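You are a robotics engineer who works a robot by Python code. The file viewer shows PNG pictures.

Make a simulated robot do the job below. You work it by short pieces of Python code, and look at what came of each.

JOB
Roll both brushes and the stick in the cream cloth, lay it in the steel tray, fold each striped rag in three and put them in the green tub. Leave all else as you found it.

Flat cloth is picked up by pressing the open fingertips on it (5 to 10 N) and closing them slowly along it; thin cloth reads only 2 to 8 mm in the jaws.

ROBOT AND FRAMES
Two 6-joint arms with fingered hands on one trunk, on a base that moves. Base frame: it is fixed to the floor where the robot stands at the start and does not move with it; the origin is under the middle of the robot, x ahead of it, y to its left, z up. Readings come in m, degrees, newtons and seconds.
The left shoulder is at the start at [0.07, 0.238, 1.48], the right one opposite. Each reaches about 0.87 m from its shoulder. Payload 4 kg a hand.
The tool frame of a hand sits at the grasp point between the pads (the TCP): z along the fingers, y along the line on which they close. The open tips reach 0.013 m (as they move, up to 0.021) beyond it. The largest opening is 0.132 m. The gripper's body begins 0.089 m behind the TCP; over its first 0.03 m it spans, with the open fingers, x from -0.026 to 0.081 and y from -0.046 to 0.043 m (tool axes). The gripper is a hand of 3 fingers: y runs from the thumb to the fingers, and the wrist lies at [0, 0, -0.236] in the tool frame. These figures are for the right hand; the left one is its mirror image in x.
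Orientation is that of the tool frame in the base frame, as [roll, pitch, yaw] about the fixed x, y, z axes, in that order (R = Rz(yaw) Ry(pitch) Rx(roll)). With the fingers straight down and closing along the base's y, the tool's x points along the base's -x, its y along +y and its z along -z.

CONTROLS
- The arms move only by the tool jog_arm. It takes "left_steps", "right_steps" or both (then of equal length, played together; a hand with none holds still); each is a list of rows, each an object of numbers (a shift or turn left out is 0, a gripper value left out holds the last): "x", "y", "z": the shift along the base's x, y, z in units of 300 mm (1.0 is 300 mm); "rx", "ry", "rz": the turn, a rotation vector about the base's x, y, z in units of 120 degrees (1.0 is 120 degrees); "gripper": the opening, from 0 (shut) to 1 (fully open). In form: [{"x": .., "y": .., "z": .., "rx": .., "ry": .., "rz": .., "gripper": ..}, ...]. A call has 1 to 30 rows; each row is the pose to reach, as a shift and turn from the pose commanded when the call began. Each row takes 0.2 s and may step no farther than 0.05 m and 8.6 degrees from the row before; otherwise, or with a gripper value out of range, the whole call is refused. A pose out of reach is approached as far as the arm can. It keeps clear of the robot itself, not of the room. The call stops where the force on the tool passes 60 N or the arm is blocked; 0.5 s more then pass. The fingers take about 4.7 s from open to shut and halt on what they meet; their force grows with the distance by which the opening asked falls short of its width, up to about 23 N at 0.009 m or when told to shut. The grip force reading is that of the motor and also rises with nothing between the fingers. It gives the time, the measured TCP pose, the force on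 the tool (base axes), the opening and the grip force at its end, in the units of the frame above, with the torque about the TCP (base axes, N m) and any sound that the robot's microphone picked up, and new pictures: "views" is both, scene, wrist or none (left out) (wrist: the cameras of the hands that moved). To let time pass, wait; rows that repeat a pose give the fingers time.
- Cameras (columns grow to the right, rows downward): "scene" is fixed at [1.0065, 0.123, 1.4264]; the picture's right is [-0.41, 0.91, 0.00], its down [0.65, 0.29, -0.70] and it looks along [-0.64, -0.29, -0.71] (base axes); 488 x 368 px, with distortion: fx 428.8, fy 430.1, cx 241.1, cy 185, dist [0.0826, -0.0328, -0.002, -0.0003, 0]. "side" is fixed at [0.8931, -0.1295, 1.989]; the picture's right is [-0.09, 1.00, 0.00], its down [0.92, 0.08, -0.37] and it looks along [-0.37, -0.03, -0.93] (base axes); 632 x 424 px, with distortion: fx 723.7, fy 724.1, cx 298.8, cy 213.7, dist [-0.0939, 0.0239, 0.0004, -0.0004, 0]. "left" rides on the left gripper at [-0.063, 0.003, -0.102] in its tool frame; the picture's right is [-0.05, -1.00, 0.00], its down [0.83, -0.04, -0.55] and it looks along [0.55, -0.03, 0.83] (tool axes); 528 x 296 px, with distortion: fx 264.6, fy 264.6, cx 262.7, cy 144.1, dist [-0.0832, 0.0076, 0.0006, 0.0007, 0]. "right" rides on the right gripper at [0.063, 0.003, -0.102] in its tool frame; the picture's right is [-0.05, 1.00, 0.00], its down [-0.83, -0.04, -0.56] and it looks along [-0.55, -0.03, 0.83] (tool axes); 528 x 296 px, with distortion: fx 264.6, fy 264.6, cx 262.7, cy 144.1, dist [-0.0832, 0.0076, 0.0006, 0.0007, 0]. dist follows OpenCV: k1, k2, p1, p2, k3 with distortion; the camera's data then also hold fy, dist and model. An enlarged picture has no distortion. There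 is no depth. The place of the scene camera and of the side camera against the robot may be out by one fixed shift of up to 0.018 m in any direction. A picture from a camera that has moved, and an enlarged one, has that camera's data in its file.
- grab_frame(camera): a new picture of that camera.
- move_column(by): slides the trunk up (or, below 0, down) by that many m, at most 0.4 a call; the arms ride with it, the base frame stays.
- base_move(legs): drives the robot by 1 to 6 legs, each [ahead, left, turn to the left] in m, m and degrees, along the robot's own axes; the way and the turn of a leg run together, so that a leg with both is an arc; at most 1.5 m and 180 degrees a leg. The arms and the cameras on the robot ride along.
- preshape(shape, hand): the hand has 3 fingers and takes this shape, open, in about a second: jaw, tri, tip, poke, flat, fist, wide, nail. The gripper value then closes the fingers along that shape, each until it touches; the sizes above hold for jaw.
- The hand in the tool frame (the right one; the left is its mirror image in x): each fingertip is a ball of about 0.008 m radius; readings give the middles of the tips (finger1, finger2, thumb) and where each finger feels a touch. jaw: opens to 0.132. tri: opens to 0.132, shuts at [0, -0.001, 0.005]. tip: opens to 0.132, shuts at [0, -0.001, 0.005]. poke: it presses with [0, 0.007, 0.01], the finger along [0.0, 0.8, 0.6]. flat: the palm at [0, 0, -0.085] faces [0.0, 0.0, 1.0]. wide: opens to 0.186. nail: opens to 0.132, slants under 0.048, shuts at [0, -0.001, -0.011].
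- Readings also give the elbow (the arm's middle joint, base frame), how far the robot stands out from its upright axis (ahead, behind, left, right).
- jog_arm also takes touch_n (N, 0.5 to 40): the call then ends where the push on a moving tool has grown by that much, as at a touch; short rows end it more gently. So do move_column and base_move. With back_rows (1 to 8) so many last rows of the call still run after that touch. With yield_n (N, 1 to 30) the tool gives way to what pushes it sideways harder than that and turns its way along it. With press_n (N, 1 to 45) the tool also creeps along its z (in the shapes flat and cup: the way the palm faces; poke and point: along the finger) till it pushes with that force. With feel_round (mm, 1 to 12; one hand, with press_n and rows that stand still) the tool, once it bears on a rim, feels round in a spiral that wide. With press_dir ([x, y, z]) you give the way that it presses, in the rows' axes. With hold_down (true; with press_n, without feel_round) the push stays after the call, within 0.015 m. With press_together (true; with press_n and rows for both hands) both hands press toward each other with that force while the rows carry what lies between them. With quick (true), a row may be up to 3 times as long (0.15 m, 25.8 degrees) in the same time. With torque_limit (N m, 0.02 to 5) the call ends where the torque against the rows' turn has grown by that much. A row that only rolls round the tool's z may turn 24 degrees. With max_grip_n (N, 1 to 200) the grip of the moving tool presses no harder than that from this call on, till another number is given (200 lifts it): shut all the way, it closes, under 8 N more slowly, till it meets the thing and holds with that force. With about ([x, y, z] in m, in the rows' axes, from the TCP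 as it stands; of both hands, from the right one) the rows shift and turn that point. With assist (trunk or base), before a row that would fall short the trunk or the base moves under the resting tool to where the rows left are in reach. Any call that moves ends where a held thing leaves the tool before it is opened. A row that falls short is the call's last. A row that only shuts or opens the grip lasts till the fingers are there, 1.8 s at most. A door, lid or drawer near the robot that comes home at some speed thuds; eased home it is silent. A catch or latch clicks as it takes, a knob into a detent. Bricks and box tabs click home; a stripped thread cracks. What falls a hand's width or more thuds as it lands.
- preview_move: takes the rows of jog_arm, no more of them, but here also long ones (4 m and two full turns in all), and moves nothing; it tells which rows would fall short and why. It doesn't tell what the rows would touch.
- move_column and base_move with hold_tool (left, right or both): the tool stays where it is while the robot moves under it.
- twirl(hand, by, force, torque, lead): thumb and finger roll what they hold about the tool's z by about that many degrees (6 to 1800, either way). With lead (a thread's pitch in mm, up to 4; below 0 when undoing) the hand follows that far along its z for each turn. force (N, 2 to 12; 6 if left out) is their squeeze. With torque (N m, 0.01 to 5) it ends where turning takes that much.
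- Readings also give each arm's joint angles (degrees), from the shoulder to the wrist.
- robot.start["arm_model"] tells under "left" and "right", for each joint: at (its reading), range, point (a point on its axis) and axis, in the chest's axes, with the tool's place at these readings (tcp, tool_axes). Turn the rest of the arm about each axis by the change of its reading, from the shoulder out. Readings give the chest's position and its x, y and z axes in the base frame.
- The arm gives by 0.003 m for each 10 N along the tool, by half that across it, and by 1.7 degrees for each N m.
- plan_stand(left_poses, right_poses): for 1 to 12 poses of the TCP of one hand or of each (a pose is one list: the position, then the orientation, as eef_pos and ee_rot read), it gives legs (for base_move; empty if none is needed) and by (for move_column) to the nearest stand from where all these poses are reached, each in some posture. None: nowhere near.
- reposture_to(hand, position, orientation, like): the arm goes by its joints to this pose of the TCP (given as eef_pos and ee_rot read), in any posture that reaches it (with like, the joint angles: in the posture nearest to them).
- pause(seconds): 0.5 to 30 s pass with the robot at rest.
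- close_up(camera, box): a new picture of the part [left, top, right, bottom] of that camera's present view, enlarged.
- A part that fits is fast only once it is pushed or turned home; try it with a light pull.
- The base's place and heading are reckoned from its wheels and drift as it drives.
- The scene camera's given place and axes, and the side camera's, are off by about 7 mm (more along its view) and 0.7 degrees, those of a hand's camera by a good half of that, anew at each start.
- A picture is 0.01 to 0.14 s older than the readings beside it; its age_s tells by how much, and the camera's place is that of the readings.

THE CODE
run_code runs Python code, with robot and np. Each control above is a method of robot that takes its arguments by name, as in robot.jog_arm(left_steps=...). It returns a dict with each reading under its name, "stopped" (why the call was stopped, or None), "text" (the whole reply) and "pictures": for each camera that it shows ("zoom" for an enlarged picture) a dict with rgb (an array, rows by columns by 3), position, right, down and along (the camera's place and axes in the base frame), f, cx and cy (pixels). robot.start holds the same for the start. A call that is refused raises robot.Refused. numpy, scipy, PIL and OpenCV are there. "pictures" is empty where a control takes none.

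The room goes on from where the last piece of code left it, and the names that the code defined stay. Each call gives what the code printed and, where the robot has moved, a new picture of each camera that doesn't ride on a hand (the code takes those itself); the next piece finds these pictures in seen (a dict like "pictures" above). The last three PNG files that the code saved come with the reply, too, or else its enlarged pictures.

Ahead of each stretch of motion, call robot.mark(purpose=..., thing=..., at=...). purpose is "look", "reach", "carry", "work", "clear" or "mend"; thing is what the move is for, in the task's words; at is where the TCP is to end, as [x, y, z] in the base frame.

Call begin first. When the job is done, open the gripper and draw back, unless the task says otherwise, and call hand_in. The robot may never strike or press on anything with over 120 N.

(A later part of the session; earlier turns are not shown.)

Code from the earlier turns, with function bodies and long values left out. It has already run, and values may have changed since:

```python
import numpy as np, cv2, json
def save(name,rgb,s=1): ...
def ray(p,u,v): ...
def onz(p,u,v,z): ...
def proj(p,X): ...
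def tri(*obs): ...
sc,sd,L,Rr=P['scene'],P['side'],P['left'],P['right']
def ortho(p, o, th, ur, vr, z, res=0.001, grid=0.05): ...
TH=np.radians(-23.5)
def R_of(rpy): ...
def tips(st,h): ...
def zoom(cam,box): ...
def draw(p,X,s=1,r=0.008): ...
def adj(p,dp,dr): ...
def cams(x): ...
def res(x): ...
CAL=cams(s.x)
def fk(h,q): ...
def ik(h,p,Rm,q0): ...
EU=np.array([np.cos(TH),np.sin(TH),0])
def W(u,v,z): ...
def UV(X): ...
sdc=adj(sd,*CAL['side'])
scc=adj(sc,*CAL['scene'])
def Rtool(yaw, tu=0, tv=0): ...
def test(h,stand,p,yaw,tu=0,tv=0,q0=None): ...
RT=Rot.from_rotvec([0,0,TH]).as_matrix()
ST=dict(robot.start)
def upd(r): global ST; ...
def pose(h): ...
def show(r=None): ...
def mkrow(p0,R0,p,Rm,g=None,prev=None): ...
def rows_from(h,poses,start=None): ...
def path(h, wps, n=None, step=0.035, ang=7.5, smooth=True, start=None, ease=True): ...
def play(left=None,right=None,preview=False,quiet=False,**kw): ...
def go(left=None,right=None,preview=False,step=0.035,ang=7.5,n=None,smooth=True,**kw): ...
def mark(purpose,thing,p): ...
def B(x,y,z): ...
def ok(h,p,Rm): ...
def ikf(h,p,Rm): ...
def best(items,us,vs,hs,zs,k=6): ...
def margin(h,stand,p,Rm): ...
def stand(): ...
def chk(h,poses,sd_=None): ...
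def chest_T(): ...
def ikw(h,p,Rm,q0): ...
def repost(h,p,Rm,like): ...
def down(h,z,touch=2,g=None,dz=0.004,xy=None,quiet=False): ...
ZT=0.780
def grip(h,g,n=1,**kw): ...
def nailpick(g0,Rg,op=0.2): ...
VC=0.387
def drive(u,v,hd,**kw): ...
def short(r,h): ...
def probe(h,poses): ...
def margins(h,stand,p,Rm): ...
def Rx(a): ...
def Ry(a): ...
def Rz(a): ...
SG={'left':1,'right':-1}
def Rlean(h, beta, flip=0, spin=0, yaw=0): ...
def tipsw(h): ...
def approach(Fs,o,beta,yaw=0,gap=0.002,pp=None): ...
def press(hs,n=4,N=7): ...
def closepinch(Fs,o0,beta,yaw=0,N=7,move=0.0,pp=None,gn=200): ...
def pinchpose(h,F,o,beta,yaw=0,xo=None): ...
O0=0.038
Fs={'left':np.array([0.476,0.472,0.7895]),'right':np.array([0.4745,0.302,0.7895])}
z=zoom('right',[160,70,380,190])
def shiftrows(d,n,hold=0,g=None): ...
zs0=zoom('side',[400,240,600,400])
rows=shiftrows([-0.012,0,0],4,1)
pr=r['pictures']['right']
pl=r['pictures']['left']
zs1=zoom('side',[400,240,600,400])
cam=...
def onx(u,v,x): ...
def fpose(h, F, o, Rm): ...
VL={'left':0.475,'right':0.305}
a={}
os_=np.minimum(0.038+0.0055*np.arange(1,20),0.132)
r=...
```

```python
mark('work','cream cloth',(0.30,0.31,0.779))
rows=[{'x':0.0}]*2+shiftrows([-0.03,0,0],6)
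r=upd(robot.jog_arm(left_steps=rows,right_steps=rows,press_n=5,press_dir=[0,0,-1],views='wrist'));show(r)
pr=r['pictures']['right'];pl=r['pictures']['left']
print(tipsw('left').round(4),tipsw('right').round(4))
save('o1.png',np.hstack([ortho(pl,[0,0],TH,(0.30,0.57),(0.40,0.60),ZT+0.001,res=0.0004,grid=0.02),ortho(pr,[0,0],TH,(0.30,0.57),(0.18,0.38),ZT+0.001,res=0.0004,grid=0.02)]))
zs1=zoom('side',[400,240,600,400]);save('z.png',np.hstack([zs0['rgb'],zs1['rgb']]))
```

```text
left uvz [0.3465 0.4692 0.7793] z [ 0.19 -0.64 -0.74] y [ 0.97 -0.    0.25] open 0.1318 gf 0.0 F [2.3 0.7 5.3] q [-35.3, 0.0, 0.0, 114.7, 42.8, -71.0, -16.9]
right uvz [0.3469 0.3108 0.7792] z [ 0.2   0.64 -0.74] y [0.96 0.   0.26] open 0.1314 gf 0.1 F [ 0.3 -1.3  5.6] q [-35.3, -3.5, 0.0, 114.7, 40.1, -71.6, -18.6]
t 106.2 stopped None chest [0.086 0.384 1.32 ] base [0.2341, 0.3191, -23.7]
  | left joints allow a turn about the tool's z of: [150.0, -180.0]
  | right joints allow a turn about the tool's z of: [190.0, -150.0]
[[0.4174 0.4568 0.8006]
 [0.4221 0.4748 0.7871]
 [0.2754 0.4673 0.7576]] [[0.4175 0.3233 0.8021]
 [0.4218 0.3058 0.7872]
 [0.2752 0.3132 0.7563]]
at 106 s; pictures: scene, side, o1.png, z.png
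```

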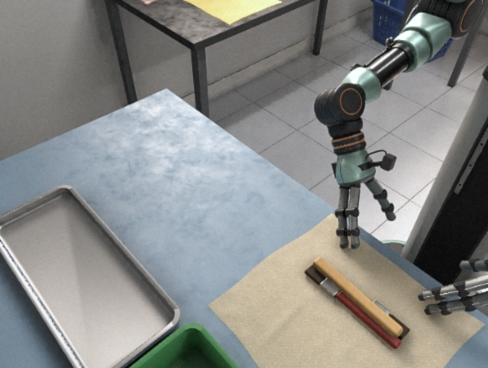

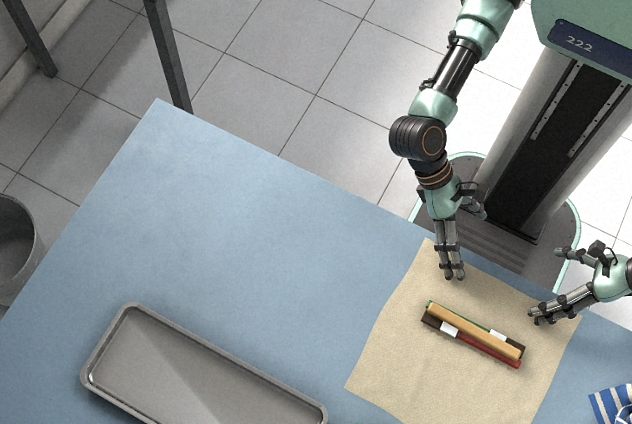

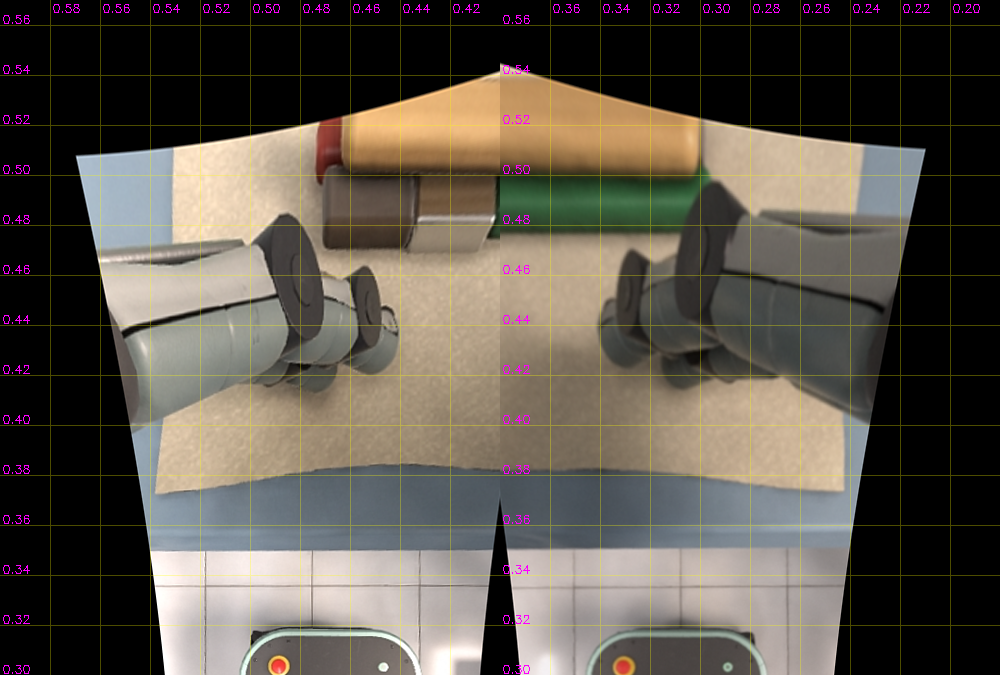

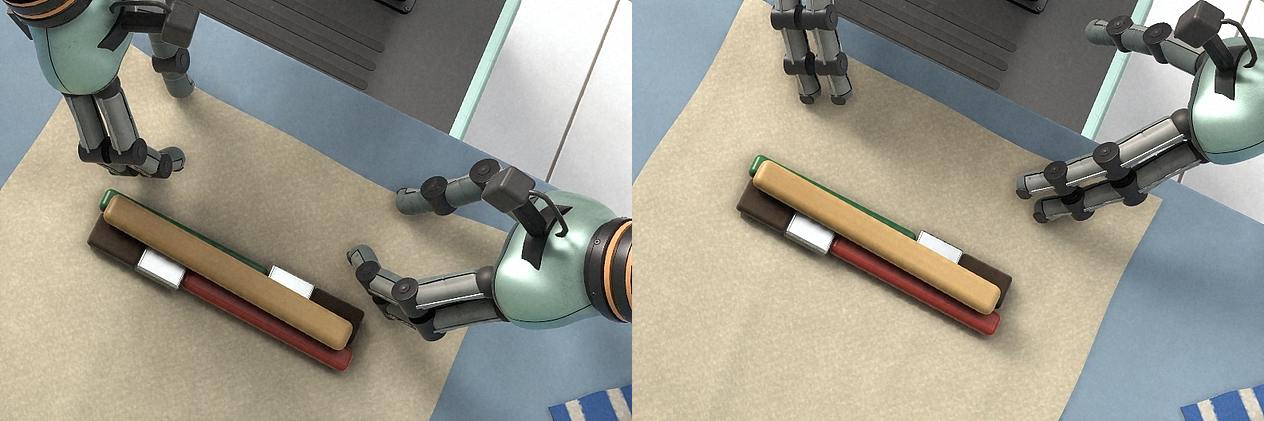

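```python
rows=shiftrows([-0.048,0,0],8)
r=upd(robot.jog_arm(left_steps=rows,right_steps=rows,press_n=5,press_dir=[0,0,-1],views='wrist'));show(r)
pr=r['pictures']['right'];pl=r['pictures']['left']
print(tipsw('left').round(4),tipsw('right').round(4),UV(pl['position']),UV(pr['position']))
save('l.png',np.vstack([pl['rgb'],pr['rgb']]),2)
z=zoom('scene',[300,170,488,330]);save('z.png',z['rgb'],2)
for f in(-60,-70,-80,-90):
    print(f,chk('right',[((0.346,0.305,0.775),Rlean('right',40,f))]))
```

```text
left uvz [0.2976 0.4693 0.7804] z [ 0.19 -0.64 -0.74] y [ 0.97 -0.    0.26] open 0.1318 gf 0.1 F [2.6 0.3 5.6] q [-43.9, 0.0, 0.0, 118.3, 44.2, -67.2, -20.7]
right uvz [0.2976 0.3107 0.7797] z [ 0.2   0.64 -0.74] y [0.97 0.   0.26] open 0.1308 gf 0.1 F [ 0.6 -1.1  5.1] q [-43.9, -3.8, 0.0, 118.2, 41.4, -68.2, -22.5]
t 108.3 stopped None chest [0.086 0.384 1.32 ] base [0.2341, 0.3191, -23.7]
  | left joints allow a turn about the tool's z of: [150.0, -190.0]
  | right joints allow a turn about the tool's z of: [190.0, -150.0]
[[0.3686 0.457  0.8019]
 [0.371  0.4742 0.7868]
 [0.2267 0.4674 0.7585]] [[0.3682 0.3232 0.8024]
 [0.3711 0.3051 0.7881]
 [0.2258 0.3131 0.757 ]] [0.26963829 0.48733778 0.8958    ] [0.26951555 0.29351302 0.8949    ]
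-60 (0.05, 'abd', 0)
-70 (0.052, 'abd', 0)
-80 (0.053, 'abd', 0)
-90 (0.053, 'abd', 0)
at 109 s; pictures: scene, side, l.png, z.png
```

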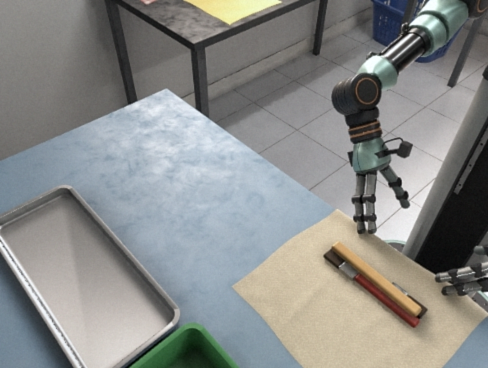

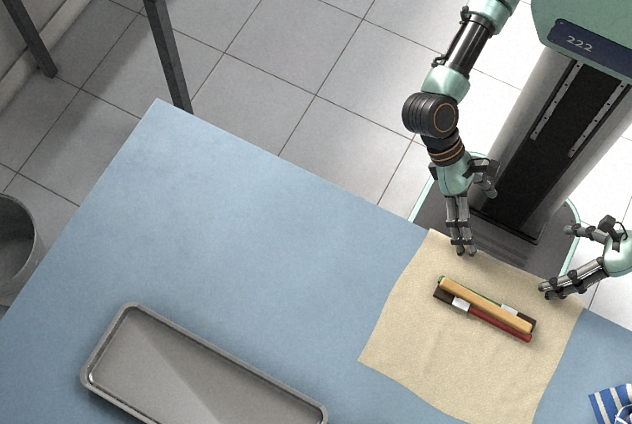

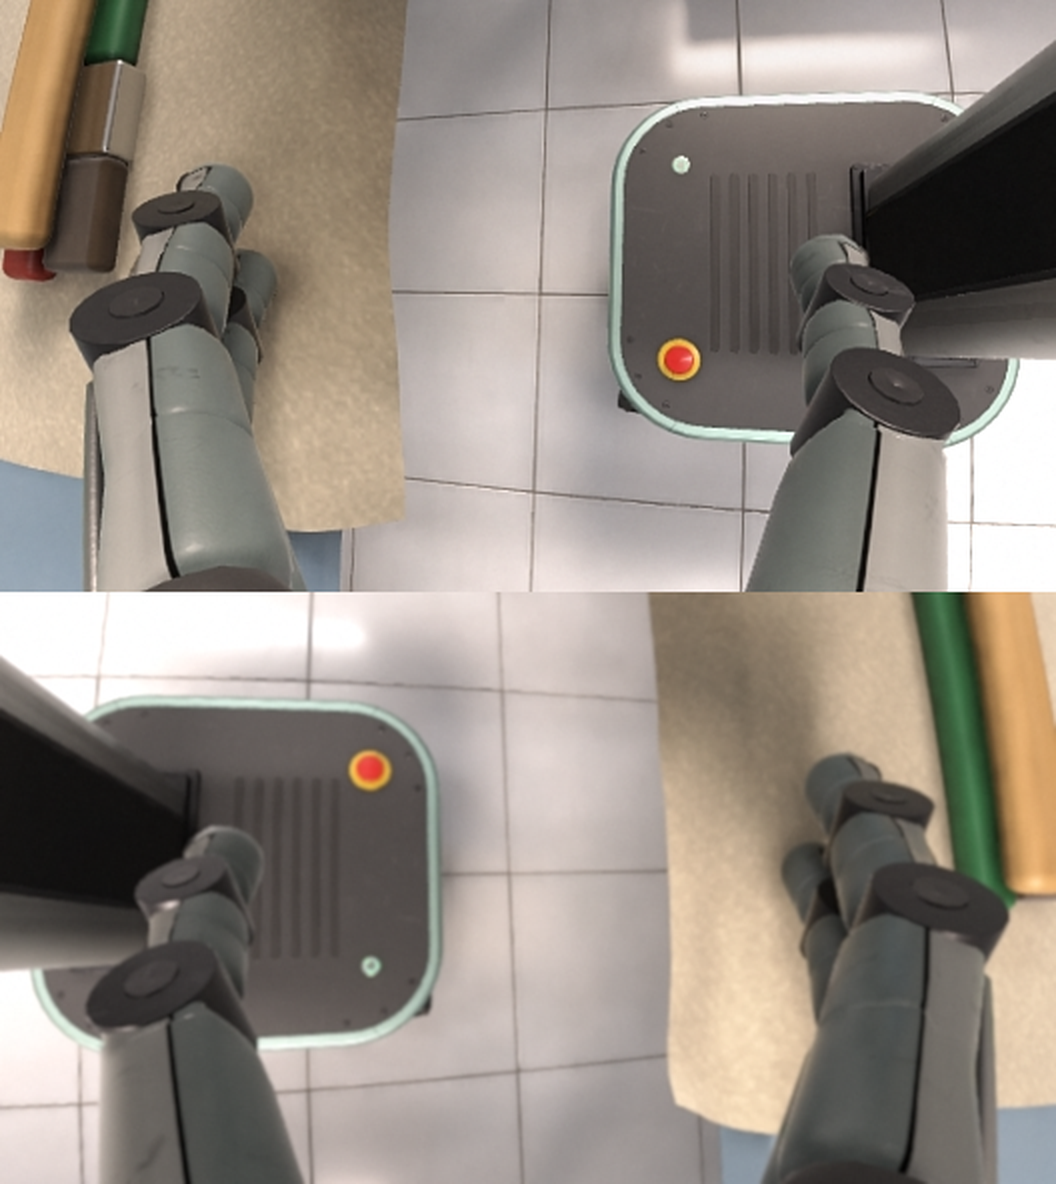

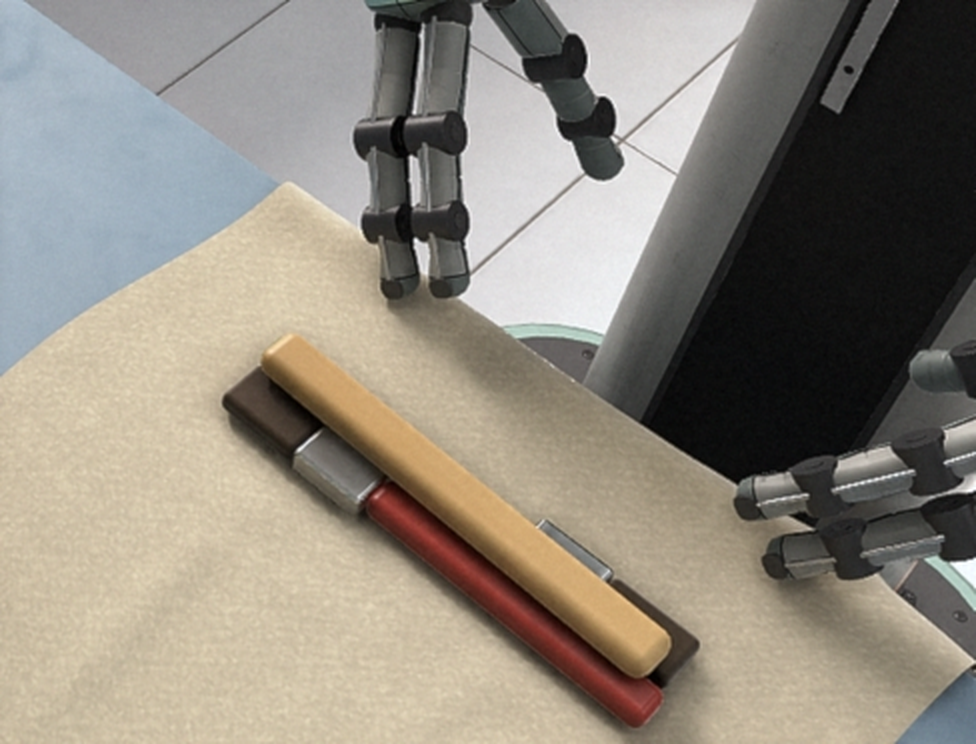

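```python
for nm,p,pts in(('L',pl,[(389,250),(391,150),(393,300),(405,519),(342,560),(353,560)]),('R',pr,[(666,290),(660,190),(668,380),(675,510),(720,570),(700,560)])):
    for u,v in pts:
        print(nm,(u,v),[UV(onz(p,u/2-.25,v/2-.25,z)).round(4)[:2].tolist() for z in(0.78,0.77,0.76)])
print('table edge',UV(onz(scc,167,88.5,ZT)),UV(onz(sdc,156.5,98,ZT)))
z=zoom('left',[120,180,260,296]);save('z.png',z['rgb'],2)
z=zoom('right',[290,180,430,296]);save('z2.png',z['rgb'],2)
```

```text
L (389, 250) [[0.3313, 0.465], [0.3366, 0.4631], [0.342, 0.4611]]
L (391, 150) [[0.3328, 0.4394], [0.3383, 0.4352], [0.3437, 0.4311]]
L (393, 300) [[0.3293, 0.4772], [0.3345, 0.4764], [0.3396, 0.4755]]
L (405, 519) [[0.3232, 0.5279], [0.3278, 0.5314], [0.3325, 0.5349]]
L (342, 560) [[0.3391, 0.5397], [0.3451, 0.5442], [0.3511, 0.5487]]
L (353, 560) [[0.3362, 0.5392], [0.3419, 0.5437], [0.3476, 0.5482]]
R (666, 290) [[0.3314, 0.3057], [0.3368, 0.3067], [0.3422, 0.3078]]
R (660, 190) [[0.3317, 0.3305], [0.3371, 0.3337], [0.3425, 0.3369]]
R (668, 380) [[0.3305, 0.2843], [0.3358, 0.2835], [0.3411, 0.2827]]
R (675, 510) [[0.3305, 0.2541], [0.3358, 0.2506], [0.3411, 0.2472]]
R (720, 570) [[0.3417, 0.2384], [0.348, 0.2336], [0.3543, 0.2288]]
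R (700, 560) [[0.3365, 0.2416], [0.3423, 0.2371], [0.3481, 0.2326]]
table edge [ 0.36123109 -0.34139592  0.78      ] [ 0.36141155 -0.34353412  0.78      ]
at 109 s; pictures: z.png, z2.png
```

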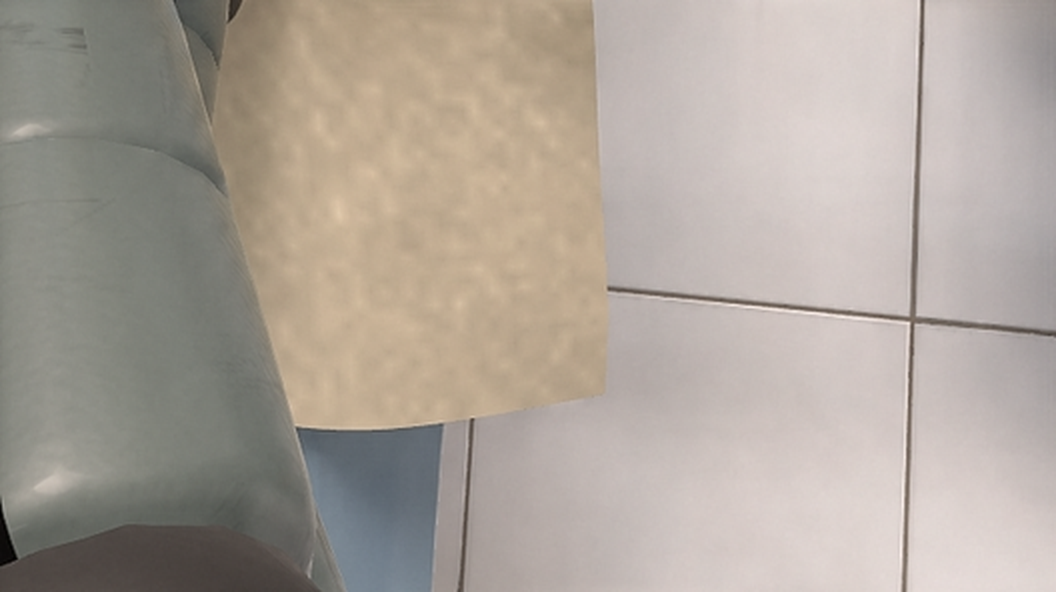

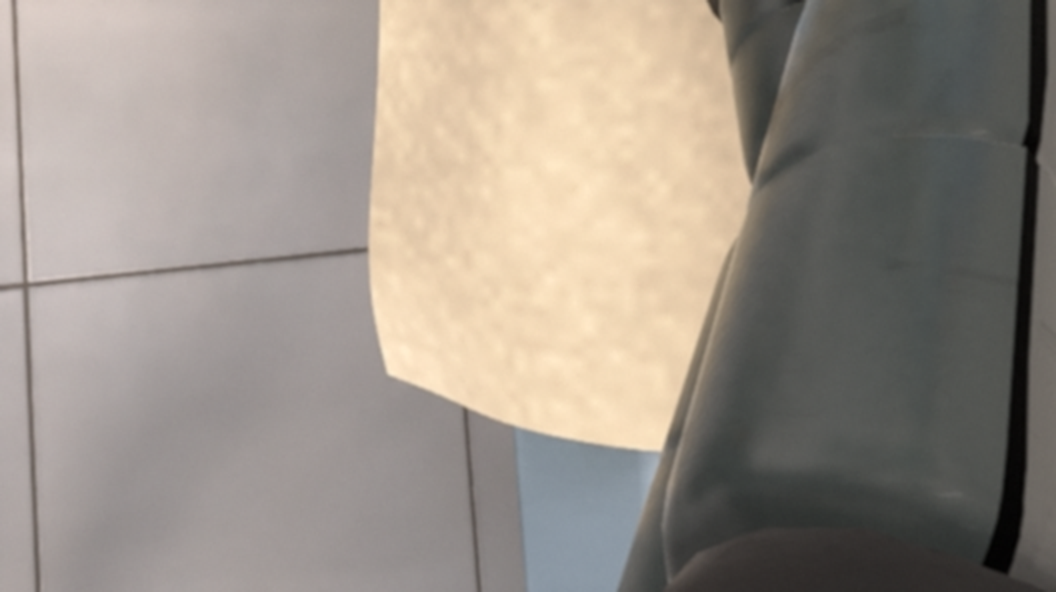

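```python
mark('reach','cream cloth',(0.343,0.305,0.78))
a={}
for h in SG:
    F0=tipsw(h)[1];ps=[];Re=Rlean(h,40,-80);Pe=np.array([0.343,VL[h],0.780]);oe=0.044
    Fe=Pe+Re@np.array([SG[h]*0.012,0.008+oe/2,0.005])
    n=17
    for i in range(n):
        t=(i+1)/n;o=max(oe,0.132-0.0055*(i+1));Rm=Rlean(h,40,-15-65*min(1,max(0,(i-0.5)/(n-2))))
        F=F0+(Fe-F0)*t;F[2]=F0[2]+(Fe[2]-F0[2])*min(1,(i+1)/3)
        p=fpose(h,F,o,Rm);ps.append((p,Rm,o/0.132))
        if h=='right' and i%2==0: print(F.round(3),(p+Rm@[0,-0.009-o/2,0.004]).round(3))
    a[h]=ps;print(chk(h,ps))
r=play(**a,preview=True)
if 'every row' in r['text']:
    r=play(**a,views='wrist')
    pr=r['pictures']['right'];pl=r['pictures']['left']
    print(tipsw('left').round(4),tipsw('right').round(4))
    save('l.png',np.vstack([pl['rgb'],pr['rgb']]),2)
```

```text
(0.043, 'ring', 2)
[0.37  0.305 0.795] [0.23  0.313 0.766]
[0.369 0.304 0.808] [0.243 0.313 0.767]
[0.368 0.303 0.808] [0.258 0.312 0.754]
[0.366 0.303 0.808] [0.275 0.311 0.745]
[0.365 0.302 0.808] [0.292 0.31  0.74 ]
[0.364 0.301 0.808] [0.307 0.31  0.739]
[0.362 0.3   0.808] [0.322 0.309 0.741]
[0.361 0.3   0.808] [0.334 0.308 0.746]
[0.36  0.299 0.808] [0.341 0.308 0.749]
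(0.034, 'abd', 0)
every row is in reach
left fingertips at the last pose, as now bent (base frame): [[0.509, 0.282, 0.851], [0.53, 0.294, 0.848], [0.494, 0.3, 0.704]]
right fingertips at the last pose, as now bent (base frame): [[0.451, 0.151, 0.851], [0.457, 0.128, 0.847], [0.428, 0.15, 0.703]]
left uvz [0.3442 0.4739 0.7783] z [ 0.75 -0.64 -0.14] y [ 0.18 -0.    0.98] open 0.044 gf 0.0 F [ 3.4 -0.4  2.3] q [-41.1, 0.7, 0.0, 85.1, 125.4, -51.4, -138.0]
right uvz [0.3434 0.3058 0.7782] z [ 0.75  0.64 -0.14] y [ 0.18 -0.    0.98] open 0.045 gf 0.1 F [-2.  -1.  -0.5] q [-41.0, -1.2, 0.0, 84.9, 123.6, -51.5, -137.9]
t 113.3 stopped None chest [0.086 0.384 1.32 ] base [0.2341, 0.3191, -23.7]
  | left joints allow a turn about the tool's z of: [30.0, -310.0]
  | right joints allow a turn about the tool's z of: [310.0, -30.0]
[[0.3457 0.4623 0.8088]
 [0.3604 0.4802 0.8057]
 [0.3406 0.471  0.7468]] [[0.3454 0.3181 0.8078]
 [0.3604 0.2998 0.8046]
 [0.3406 0.3086 0.7471]]
at 113 s; pictures: scene, side, l.png
```

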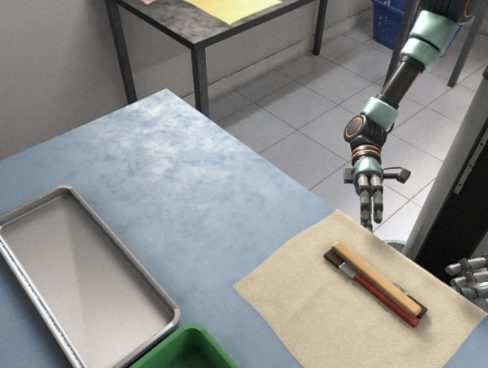

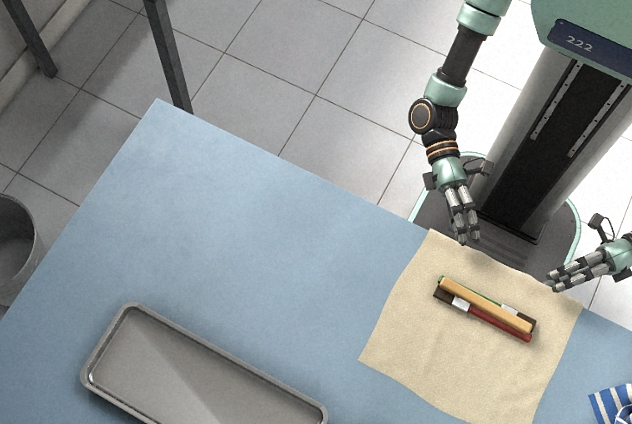

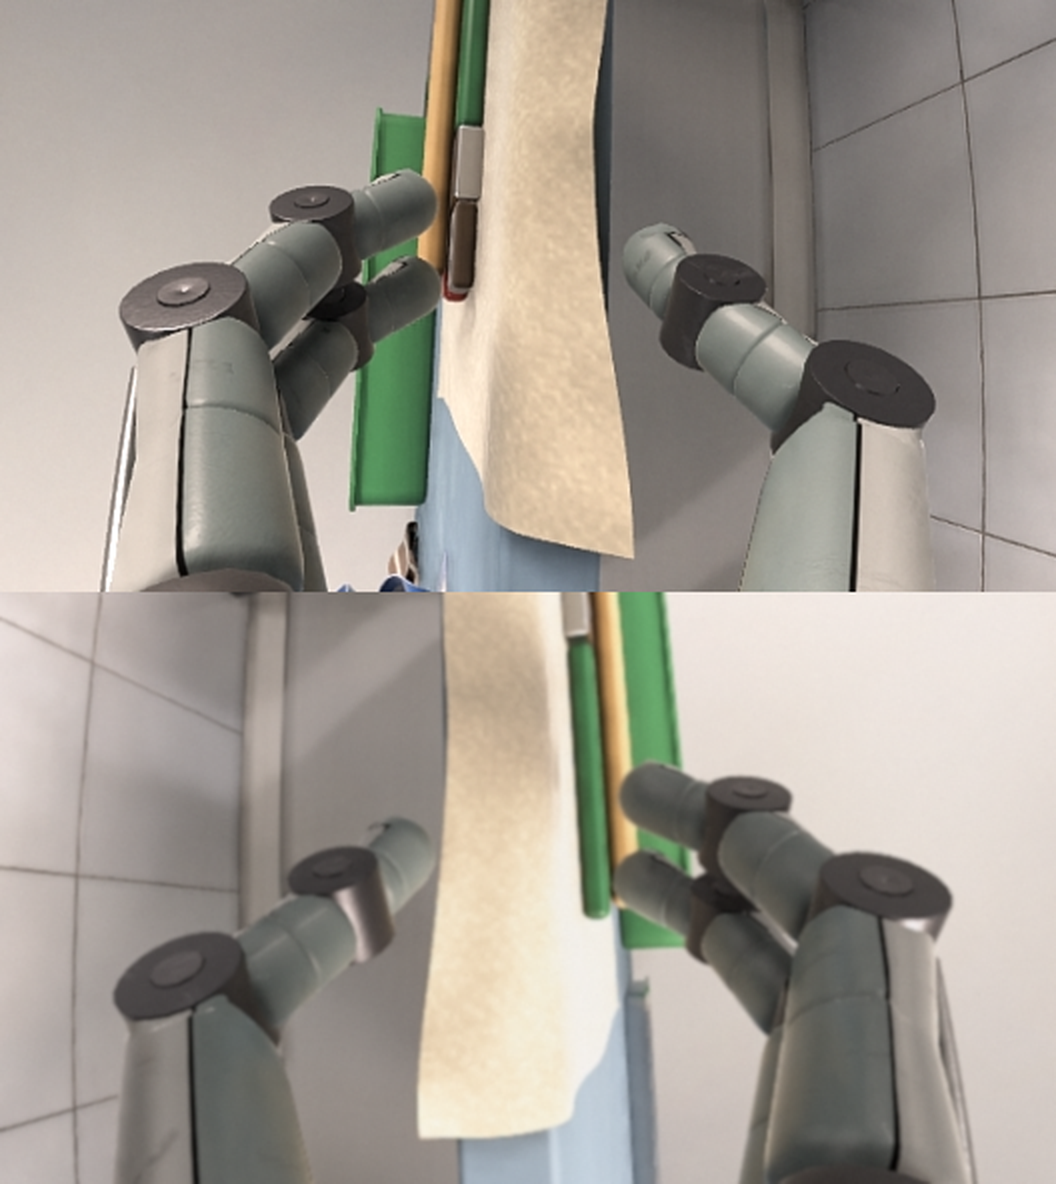

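```python
def onu(p,u,v,U):
    o,w=ray(p,u,v);return UV(o+w*(U-o@EU)/(w@EU))
for nm,p,pts in(('L',pl,[(602,250),(597,150),(607,320),(633,556),(600,570),(490,500)]),('R',pr,[(441,270),(447,160),(433,380),(419,543),(462,570),(576,500)])):
    for u,v in pts:
        print(nm,(u,v),[onu(p,u/2-.25,v/2-.25,U).round(4).tolist() for U in(0.335,0.345,0.361)])
z=zoom('side',[415,215,605,335]);save('z.png',z['rgb'],2)
zz=z;print(z['rgb'].shape)
save('o1.png',ortho(adj(z,*CAL['side']),[0,0],TH,(0.30,0.50),(0.20,0.56),0.765,res=0.0003,grid=0.02))
```

```text
L (602, 250) [[0.335, 0.4702, 0.7631], [0.345, 0.4682, 0.7594], [0.361, 0.4649, 0.7534]]
L (597, 150) [[0.335, 0.4476, 0.7647], [0.345, 0.4434, 0.7612], [0.361, 0.4368, 0.7555]]
L (607, 320) [[0.335, 0.4854, 0.7616], [0.345, 0.4848, 0.7577], [0.361, 0.4838, 0.7515]]
L (633, 556) [[0.335, 0.5355, 0.7541], [0.345, 0.5395, 0.7496], [0.361, 0.546, 0.7423]]
L (600, 570) [[0.335, 0.538, 0.7615], [0.345, 0.5422, 0.7576], [0.361, 0.5491, 0.7515]]
L (490, 500) [[0.335, 0.5228, 0.7854], [0.345, 0.5257, 0.7838], [0.361, 0.5303, 0.7811]]
R (441, 270) [[0.335, 0.3059, 0.7604], [0.345, 0.3075, 0.7565], [0.361, 0.3102, 0.7502]]
R (447, 160) [[0.335, 0.3308, 0.7625], [0.345, 0.3348, 0.7587], [0.361, 0.3411, 0.7527]]
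R (433, 380) [[0.335, 0.282, 0.7579], [0.345, 0.2815, 0.7537], [0.361, 0.2806, 0.7471]]
R (419, 543) [[0.335, 0.2473, 0.7534], [0.345, 0.2435, 0.7488], [0.361, 0.2374, 0.7415]]
R (462, 570) [[0.335, 0.2421, 0.7629], [0.345, 0.2378, 0.7592], [0.361, 0.231, 0.7533]]
R (576, 500) [[0.335, 0.2572, 0.7877], [0.345, 0.2543, 0.7863], [0.361, 0.2497, 0.7841]]
(421, 632, 3)
at 113 s; pictures: z.png, o1.png
```

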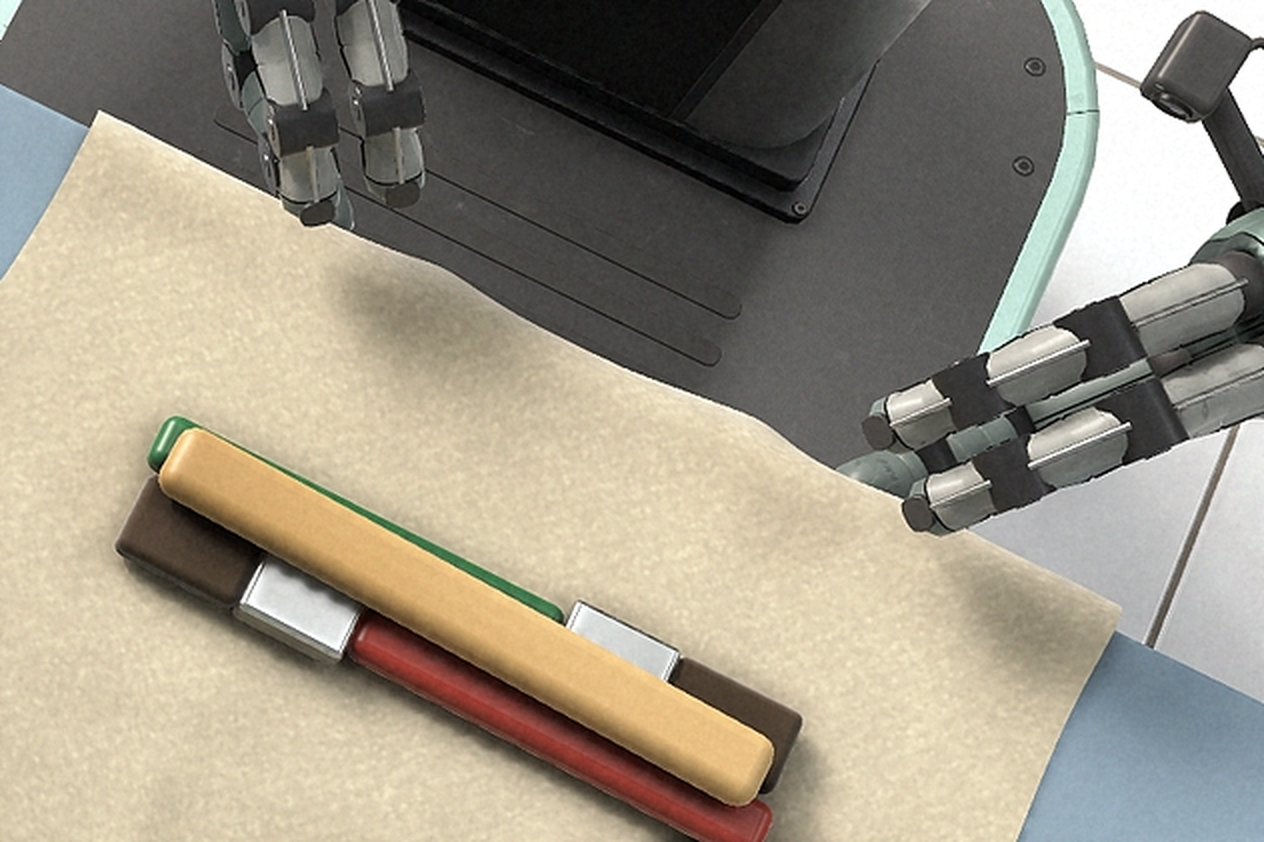

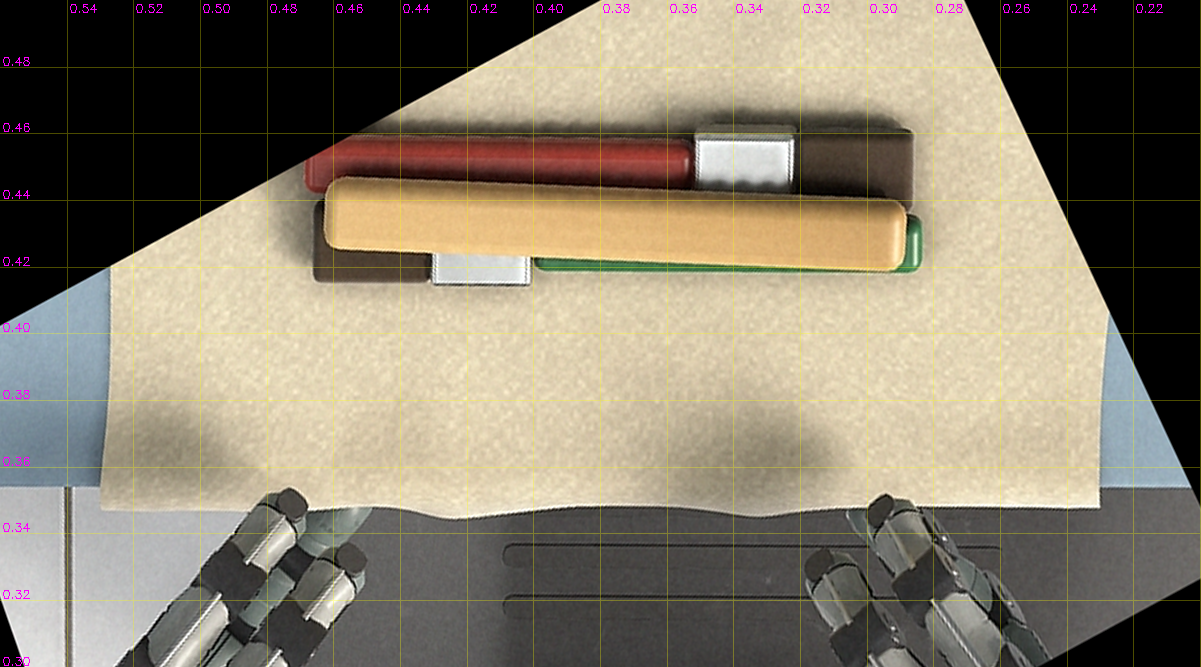

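```python
def tpose(h,T,o,Rm): return np.array(T)-Rm@np.array([0,-0.009-o/2,0.004])
a={};b={}
for h in SG:
    T0=tipsw(h)[2];Re=Rlean(h,40,-80);o=0.044
    a[h]=[(tpose(h,(u,T0[1],z),o,Re),Re,None) for u,z in((0.342,0.7435),(0.3465,0.743),(0.349,0.747),(0.349,0.755))]
    for o,u,z in((0.0385,0.349,0.761),(0.033,0.349,0.766),(0.0275,0.349,0.770),(0.022,0.3485,0.773),(0.0165,0.348,0.776),(0.011,0.3475,0.778),(0.005,0.347,0.779),(0,0.347,0.779),(0,0.347,0.779),(0,0.347,0.779)):
        a[h].append((tpose(h,(u,T0[1],z),o,Re),Re,o/0.132 if o>0.012 else 0))
r=play(**a,views='wrist',max_grip_n=200)
pr=r['pictures']['right'];pl=r['pictures']['left']
print(tipsw('left').round(4),tipsw('right').round(4))
save('l.png',np.vstack([pl['rgb'],pr['rgb']]),2)
z=zoom('side',[415,215,605,335]);save('z.png',z['rgb'],2)
```

```text
left uvz [0.3452 0.4738 0.7879] z [ 0.75 -0.64 -0.13] y [0.18 0.   0.98] open 0.0043 gf 23.0 F [ 3.5 -0.9  2.6] q [-42.1, 0.7, 0.0, 87.3, 125.0, -51.1, -136.9]
right uvz [0.3454 0.3061 0.7879] z [ 0.75  0.64 -0.14] y [0.18 0.   0.98] open 0.0009 gf 23.1 F [-1.7 -0.4  0.1] q [-42.2, -1.3, 0.0, 87.6, 122.5, -50.7, -136.8]
t 116.9 stopped None chest [0.086 0.384 1.32 ] base [0.2341, 0.3191, -23.7]
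  | left joints allow a turn about the tool's z of: [30.0, -310.0]
  | right joints allow a turn about the tool's z of: [310.0, -30.0]
[[0.3398 0.4637 0.7941]
 [0.3557 0.4812 0.7894]
 [0.3441 0.4737 0.7836]] [[0.3411 0.3167 0.7955]
 [0.3575 0.2982 0.7912]
 [0.3454 0.3063 0.7853]]
at 117 s; pictures: scene, side, l.png, z.png
```

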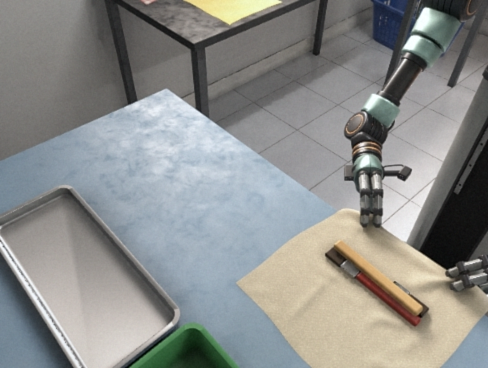

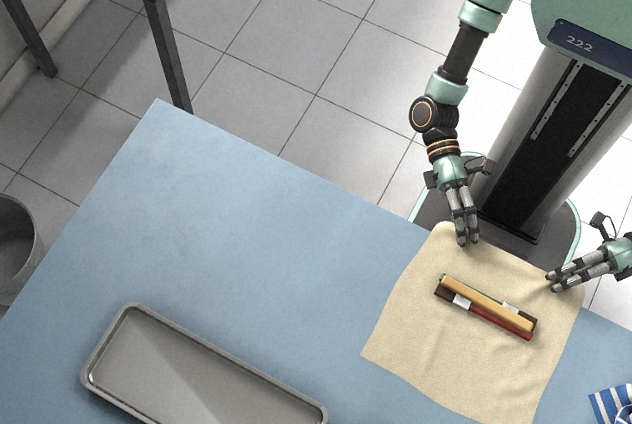

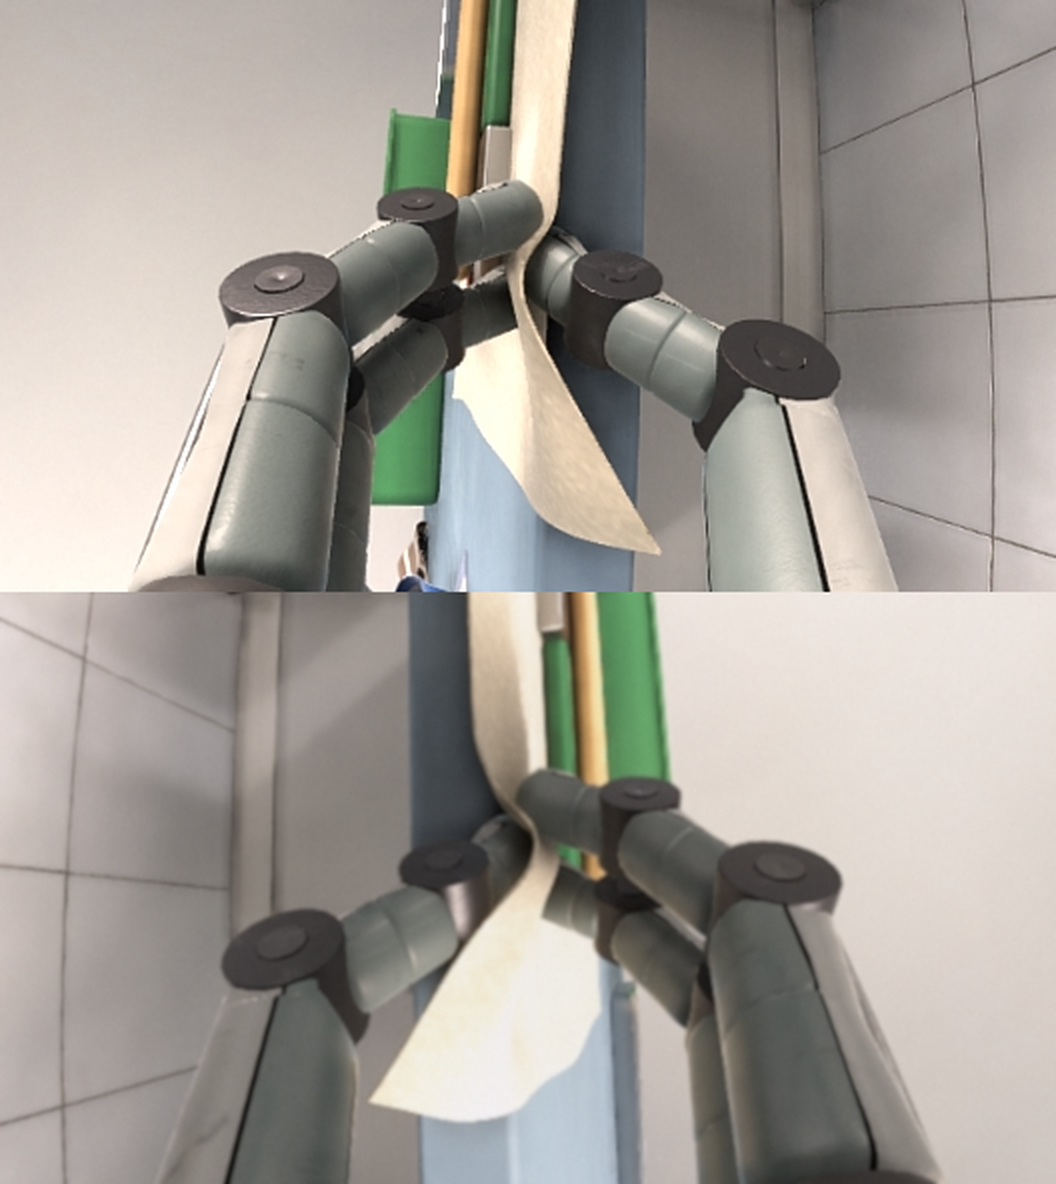

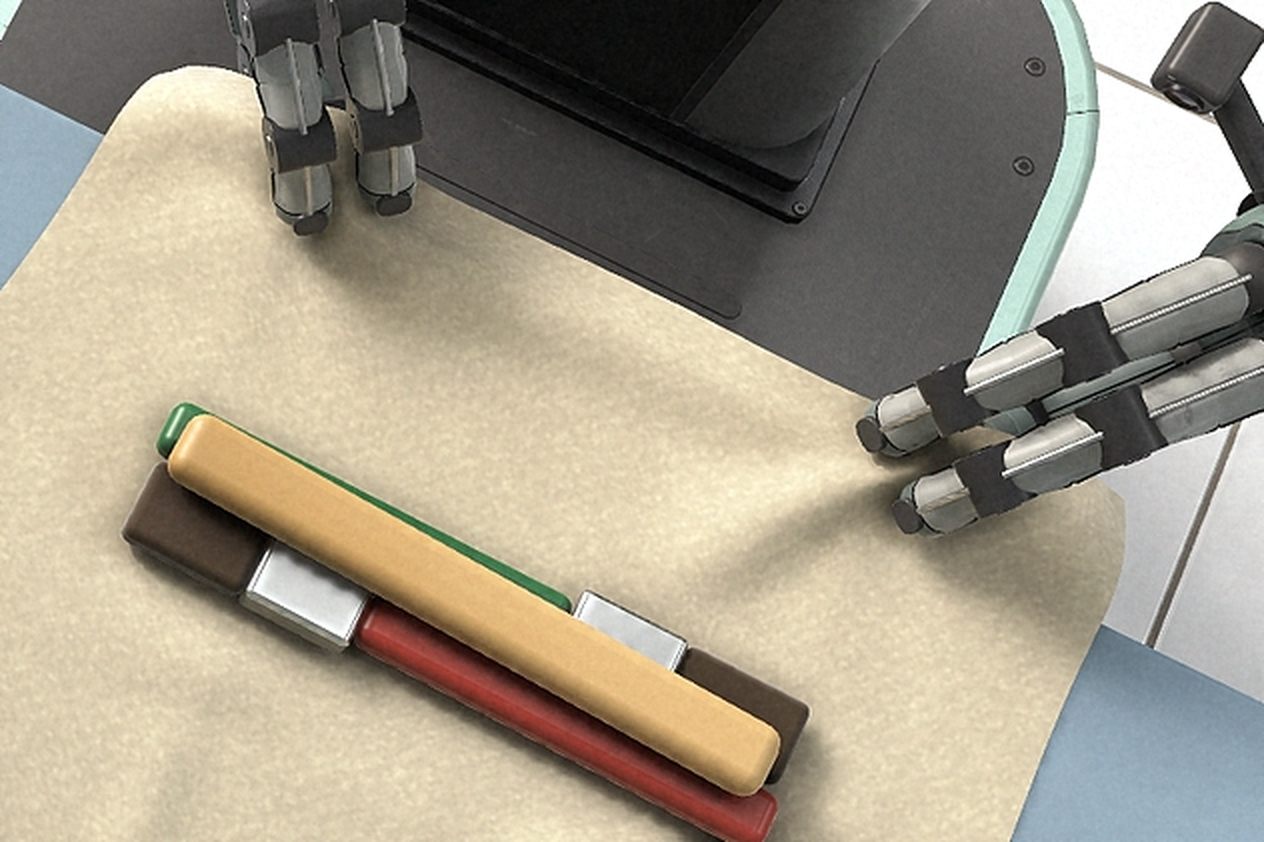

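```python
arc=[(0.3475,0.800,-70),(0.355,0.817,-57),(0.368,0.832,-43),(0.385,0.843,-28),(0.404,0.849,-14),(0.424,0.850,0),(0.442,0.845,13),(0.456,0.836,25),(0.467,0.823,36)]
a={h:[((u,pose(h)[0][1],z),Rlean(h,40,f),None) for u,z,f in arc] for h in SG}
for h in SG: print(chk(h,a[h]))
r=go(**a,step=0.012,ang=7,preview=True)
if 'every row' in r['text']:
    mark('work','cream cloth',(0.467,0.306,0.823))
    r=go(**a,step=0.012,ang=7,views='wrist')
    pr=r['pictures']['right'];pl=r['pictures']['left']
    save('l.png',np.vstack([pl['rgb'],pr['rgb']]),2)
    z=zoom('side',[405,215,615,365]);save('z.png',z['rgb'],2)
    z=zoom('scene',[270,190,488,360]);save('z2.png',z['rgb'],2)
```

```text
(0.002, 'wrist', 8)
(0.003, 'wrist', 8)
every row is in reach
left fingertips at the last pose, as now bent (base frame): [[0.62, 0.235, 0.825], [0.618, 0.256, 0.813], [0.616, 0.25, 0.825]]
right fingertips at the last pose, as now bent (base frame): [[0.562, 0.101, 0.824], [0.546, 0.089, 0.811], [0.548, 0.096, 0.824]]
left uvz [0.4672 0.474  0.8228] z [-0.45 -0.64 -0.62] y [ 0.81 -0.   -0.59] open 0.0015 gf 22.5 F [1.2 0.4 2.2] q [12.9, 0.7, 0.0, 74.4, 45.8, -114.9, 22.8]
right uvz [0.468  0.3062 0.8228] z [-0.45  0.64 -0.62] y [ 0.81  0.   -0.58] open 0.0 gf 23.1 F [-0.3 -2.1  1.9] q [13.1, -1.2, 0.0, 74.2, 43.9, -114.6, 22.6]
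t 122.2 stopped None chest [0.09  0.384 1.32 ] base [0.2341, 0.3191, -23.7]
  | left joints allow a turn about the tool's z of: [190.0, -150.0]
  | right joints allow a turn about the tool's z of: [150.0, -190.0]
at 122 s; pictures: scene, side, l.png, z.png, z2.png
```

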